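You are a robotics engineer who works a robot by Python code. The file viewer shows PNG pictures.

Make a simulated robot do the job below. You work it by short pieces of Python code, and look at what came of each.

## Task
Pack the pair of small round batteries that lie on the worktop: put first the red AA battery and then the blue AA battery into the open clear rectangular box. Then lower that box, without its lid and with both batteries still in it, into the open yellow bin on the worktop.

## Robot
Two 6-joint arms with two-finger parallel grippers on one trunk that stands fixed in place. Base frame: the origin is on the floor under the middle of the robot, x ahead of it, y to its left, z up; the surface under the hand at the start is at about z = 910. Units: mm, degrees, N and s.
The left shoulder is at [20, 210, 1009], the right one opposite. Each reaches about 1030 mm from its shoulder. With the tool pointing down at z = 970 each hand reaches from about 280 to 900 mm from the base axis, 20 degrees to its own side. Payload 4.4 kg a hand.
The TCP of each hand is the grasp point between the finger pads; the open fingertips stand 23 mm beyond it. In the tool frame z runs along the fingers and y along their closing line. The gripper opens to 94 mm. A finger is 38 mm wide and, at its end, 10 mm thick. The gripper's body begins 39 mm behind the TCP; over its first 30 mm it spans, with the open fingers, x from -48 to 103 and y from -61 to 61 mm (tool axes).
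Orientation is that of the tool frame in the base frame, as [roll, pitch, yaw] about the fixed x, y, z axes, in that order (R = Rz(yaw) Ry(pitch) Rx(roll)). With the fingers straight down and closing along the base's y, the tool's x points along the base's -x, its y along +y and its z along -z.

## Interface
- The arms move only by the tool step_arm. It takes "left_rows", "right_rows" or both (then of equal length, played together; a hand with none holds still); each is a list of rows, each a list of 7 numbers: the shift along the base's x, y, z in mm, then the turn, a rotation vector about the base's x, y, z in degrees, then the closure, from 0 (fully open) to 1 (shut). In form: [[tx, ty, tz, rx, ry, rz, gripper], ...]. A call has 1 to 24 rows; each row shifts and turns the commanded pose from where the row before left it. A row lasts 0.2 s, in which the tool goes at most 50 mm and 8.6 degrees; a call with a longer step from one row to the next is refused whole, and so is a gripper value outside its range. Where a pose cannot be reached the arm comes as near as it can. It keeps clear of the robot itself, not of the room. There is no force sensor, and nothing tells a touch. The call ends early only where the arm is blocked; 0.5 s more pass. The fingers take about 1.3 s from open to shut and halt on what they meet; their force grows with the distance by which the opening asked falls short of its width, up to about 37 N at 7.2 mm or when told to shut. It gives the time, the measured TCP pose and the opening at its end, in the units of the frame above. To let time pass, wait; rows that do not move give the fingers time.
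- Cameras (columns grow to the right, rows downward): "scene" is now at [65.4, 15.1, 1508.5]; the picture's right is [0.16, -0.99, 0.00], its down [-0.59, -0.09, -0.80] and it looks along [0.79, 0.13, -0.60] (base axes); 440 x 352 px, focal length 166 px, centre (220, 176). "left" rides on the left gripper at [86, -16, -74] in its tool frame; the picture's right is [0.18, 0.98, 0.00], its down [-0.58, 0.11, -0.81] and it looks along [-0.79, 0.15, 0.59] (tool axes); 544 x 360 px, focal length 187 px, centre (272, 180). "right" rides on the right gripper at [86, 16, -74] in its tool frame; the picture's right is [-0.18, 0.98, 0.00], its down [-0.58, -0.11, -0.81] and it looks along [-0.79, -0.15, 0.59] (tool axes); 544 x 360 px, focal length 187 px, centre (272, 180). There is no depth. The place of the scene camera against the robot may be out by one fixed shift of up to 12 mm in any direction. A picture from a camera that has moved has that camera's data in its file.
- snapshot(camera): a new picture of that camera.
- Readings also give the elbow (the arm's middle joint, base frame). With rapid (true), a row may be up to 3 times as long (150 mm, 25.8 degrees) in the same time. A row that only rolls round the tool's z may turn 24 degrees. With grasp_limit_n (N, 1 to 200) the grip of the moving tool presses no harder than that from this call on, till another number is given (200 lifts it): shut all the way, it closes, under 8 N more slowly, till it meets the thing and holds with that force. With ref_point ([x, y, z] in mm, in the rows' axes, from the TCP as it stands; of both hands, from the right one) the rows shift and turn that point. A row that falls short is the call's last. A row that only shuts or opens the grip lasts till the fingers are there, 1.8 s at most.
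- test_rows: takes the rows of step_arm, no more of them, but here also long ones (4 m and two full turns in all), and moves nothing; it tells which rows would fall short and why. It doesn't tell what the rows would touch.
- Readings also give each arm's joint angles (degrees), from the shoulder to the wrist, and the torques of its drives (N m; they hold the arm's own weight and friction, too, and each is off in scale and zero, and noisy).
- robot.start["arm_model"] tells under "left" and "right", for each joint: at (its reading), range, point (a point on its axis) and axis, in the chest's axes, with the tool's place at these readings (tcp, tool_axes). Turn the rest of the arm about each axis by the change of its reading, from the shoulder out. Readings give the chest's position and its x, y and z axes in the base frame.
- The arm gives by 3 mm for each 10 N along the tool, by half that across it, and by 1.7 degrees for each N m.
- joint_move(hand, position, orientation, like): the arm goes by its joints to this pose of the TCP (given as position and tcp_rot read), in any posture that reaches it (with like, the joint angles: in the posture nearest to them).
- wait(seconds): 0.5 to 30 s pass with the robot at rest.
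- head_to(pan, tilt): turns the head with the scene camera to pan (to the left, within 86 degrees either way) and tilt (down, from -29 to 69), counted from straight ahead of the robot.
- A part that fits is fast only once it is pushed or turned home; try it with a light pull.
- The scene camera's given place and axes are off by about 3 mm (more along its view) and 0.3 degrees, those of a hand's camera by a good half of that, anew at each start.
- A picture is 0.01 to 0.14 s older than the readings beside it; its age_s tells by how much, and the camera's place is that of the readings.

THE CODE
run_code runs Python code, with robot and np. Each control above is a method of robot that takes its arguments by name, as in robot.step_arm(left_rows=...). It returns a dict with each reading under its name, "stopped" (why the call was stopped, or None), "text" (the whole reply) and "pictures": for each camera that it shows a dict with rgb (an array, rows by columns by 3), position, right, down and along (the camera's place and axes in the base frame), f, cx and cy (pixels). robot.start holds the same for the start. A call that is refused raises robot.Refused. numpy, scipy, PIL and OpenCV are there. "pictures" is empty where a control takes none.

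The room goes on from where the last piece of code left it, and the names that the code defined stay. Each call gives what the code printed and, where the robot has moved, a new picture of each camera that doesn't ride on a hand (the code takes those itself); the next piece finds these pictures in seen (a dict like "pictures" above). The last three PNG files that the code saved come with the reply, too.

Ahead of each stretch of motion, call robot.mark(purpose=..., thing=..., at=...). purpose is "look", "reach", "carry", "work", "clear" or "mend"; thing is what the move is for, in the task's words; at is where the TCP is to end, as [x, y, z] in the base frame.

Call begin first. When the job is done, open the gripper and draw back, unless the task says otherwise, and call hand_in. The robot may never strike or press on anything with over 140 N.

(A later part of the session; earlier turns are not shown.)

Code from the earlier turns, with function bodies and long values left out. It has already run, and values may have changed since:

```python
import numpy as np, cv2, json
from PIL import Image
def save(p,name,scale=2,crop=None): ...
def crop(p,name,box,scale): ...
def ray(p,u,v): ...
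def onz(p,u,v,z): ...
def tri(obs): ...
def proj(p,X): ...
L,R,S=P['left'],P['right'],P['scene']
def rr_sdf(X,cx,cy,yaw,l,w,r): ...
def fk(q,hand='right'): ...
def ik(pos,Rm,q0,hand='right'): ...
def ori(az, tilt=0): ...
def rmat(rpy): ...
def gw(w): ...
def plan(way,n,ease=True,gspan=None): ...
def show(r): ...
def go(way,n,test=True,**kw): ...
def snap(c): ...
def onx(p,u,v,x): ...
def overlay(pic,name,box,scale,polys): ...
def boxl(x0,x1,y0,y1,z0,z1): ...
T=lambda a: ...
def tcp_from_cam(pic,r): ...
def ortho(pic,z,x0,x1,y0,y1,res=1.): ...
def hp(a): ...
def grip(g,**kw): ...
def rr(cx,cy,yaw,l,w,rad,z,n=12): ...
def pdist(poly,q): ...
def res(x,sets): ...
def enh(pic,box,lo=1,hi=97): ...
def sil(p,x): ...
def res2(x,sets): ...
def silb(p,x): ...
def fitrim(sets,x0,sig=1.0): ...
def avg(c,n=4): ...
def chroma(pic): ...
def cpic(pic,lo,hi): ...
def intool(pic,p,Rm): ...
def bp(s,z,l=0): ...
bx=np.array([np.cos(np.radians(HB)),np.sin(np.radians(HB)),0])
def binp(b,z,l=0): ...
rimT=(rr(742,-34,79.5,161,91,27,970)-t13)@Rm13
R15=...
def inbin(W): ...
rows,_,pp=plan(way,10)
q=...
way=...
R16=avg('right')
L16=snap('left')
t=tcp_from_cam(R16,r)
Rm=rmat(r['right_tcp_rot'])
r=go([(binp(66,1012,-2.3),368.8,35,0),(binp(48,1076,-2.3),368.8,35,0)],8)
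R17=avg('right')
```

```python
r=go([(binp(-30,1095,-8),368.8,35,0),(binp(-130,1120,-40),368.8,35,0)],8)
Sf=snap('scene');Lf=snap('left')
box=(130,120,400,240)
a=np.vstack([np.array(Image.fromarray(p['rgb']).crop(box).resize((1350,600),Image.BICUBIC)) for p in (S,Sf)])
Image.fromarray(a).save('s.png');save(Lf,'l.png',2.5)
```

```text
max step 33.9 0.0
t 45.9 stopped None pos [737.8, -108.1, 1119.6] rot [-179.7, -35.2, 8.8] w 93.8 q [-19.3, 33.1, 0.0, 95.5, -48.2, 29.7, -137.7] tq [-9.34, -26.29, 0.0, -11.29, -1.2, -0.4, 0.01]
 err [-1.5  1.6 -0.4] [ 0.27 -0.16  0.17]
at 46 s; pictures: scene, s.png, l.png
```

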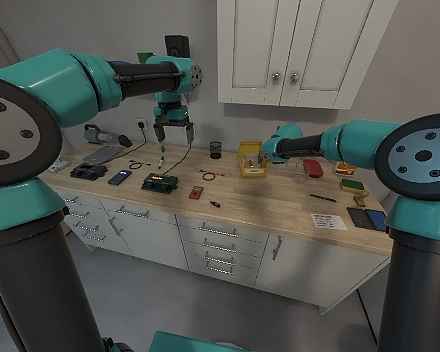

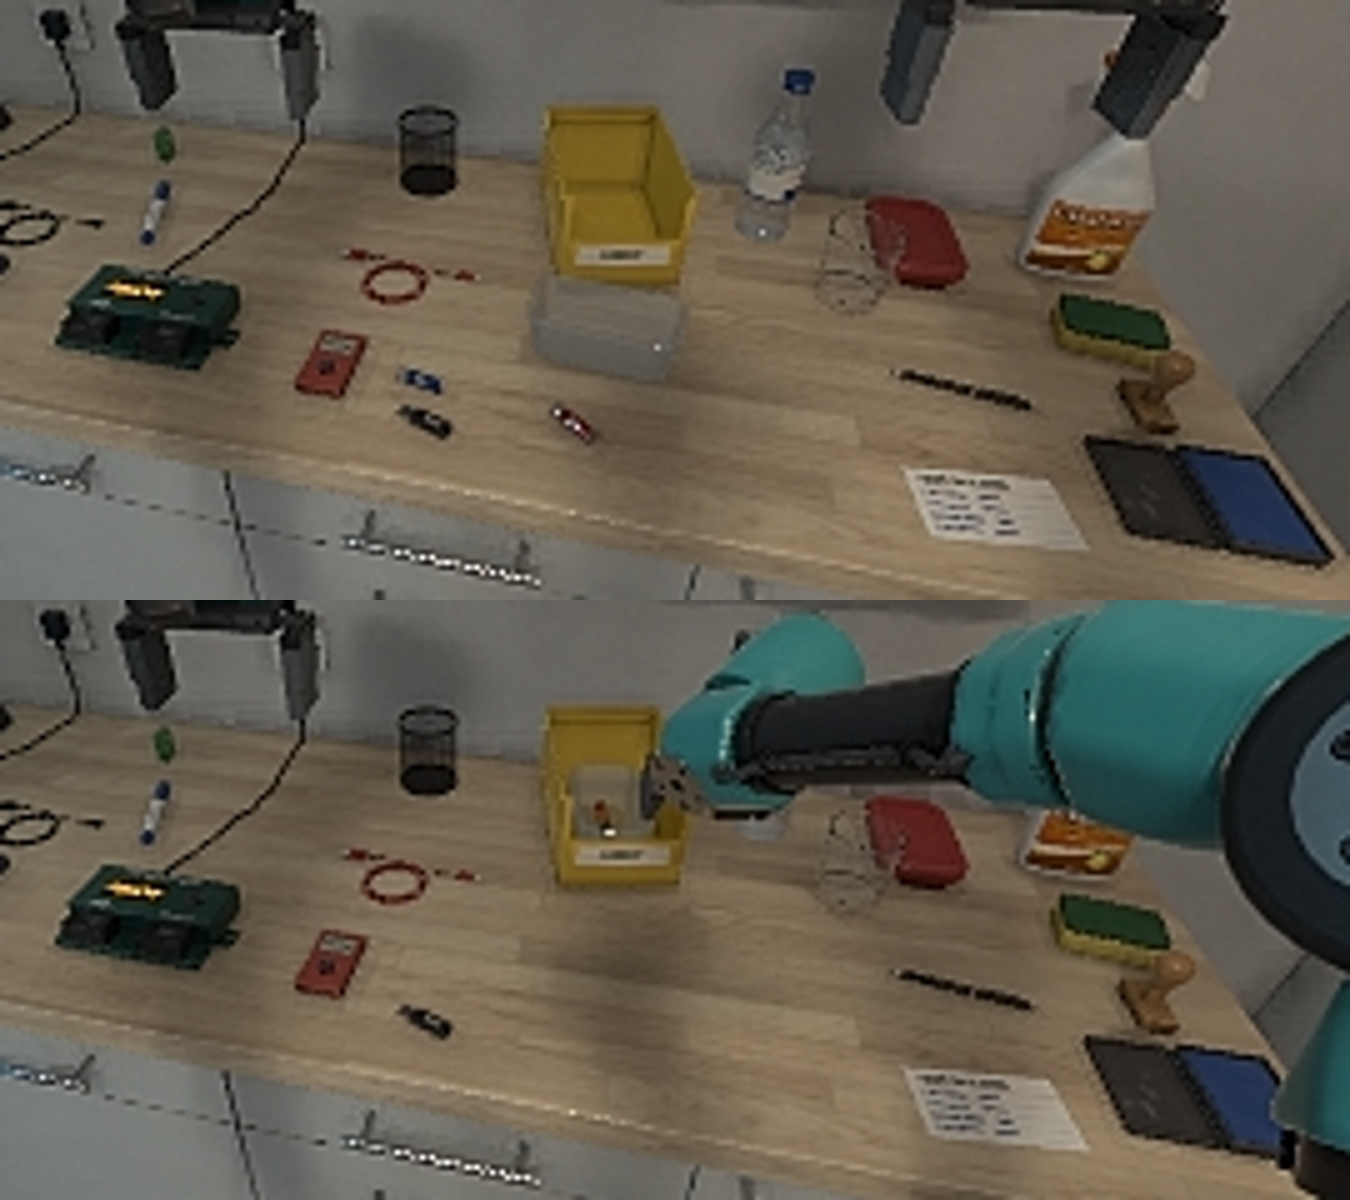

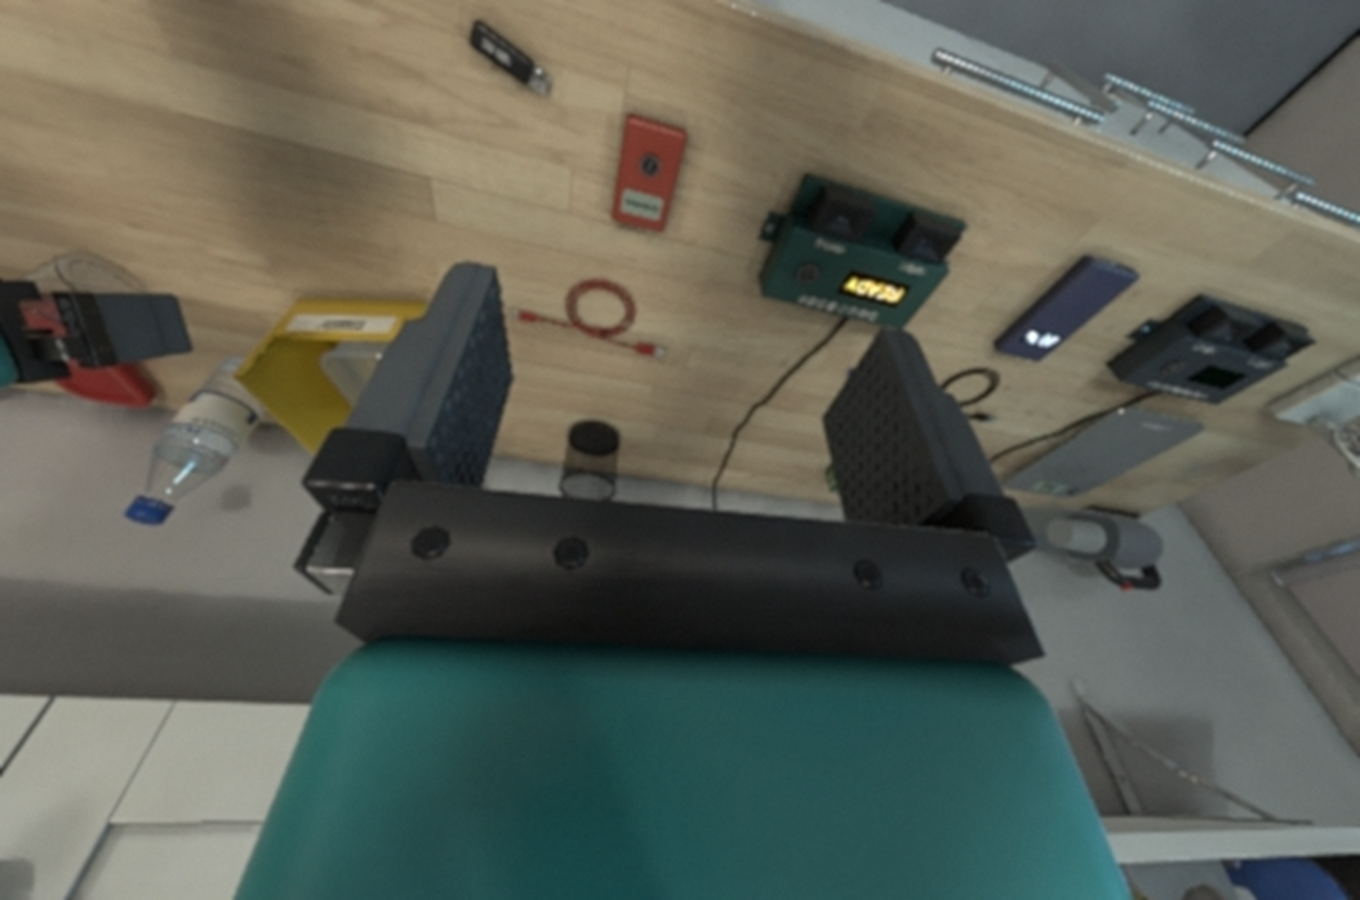

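Request:
hand_in()

```text
Handed in.
```

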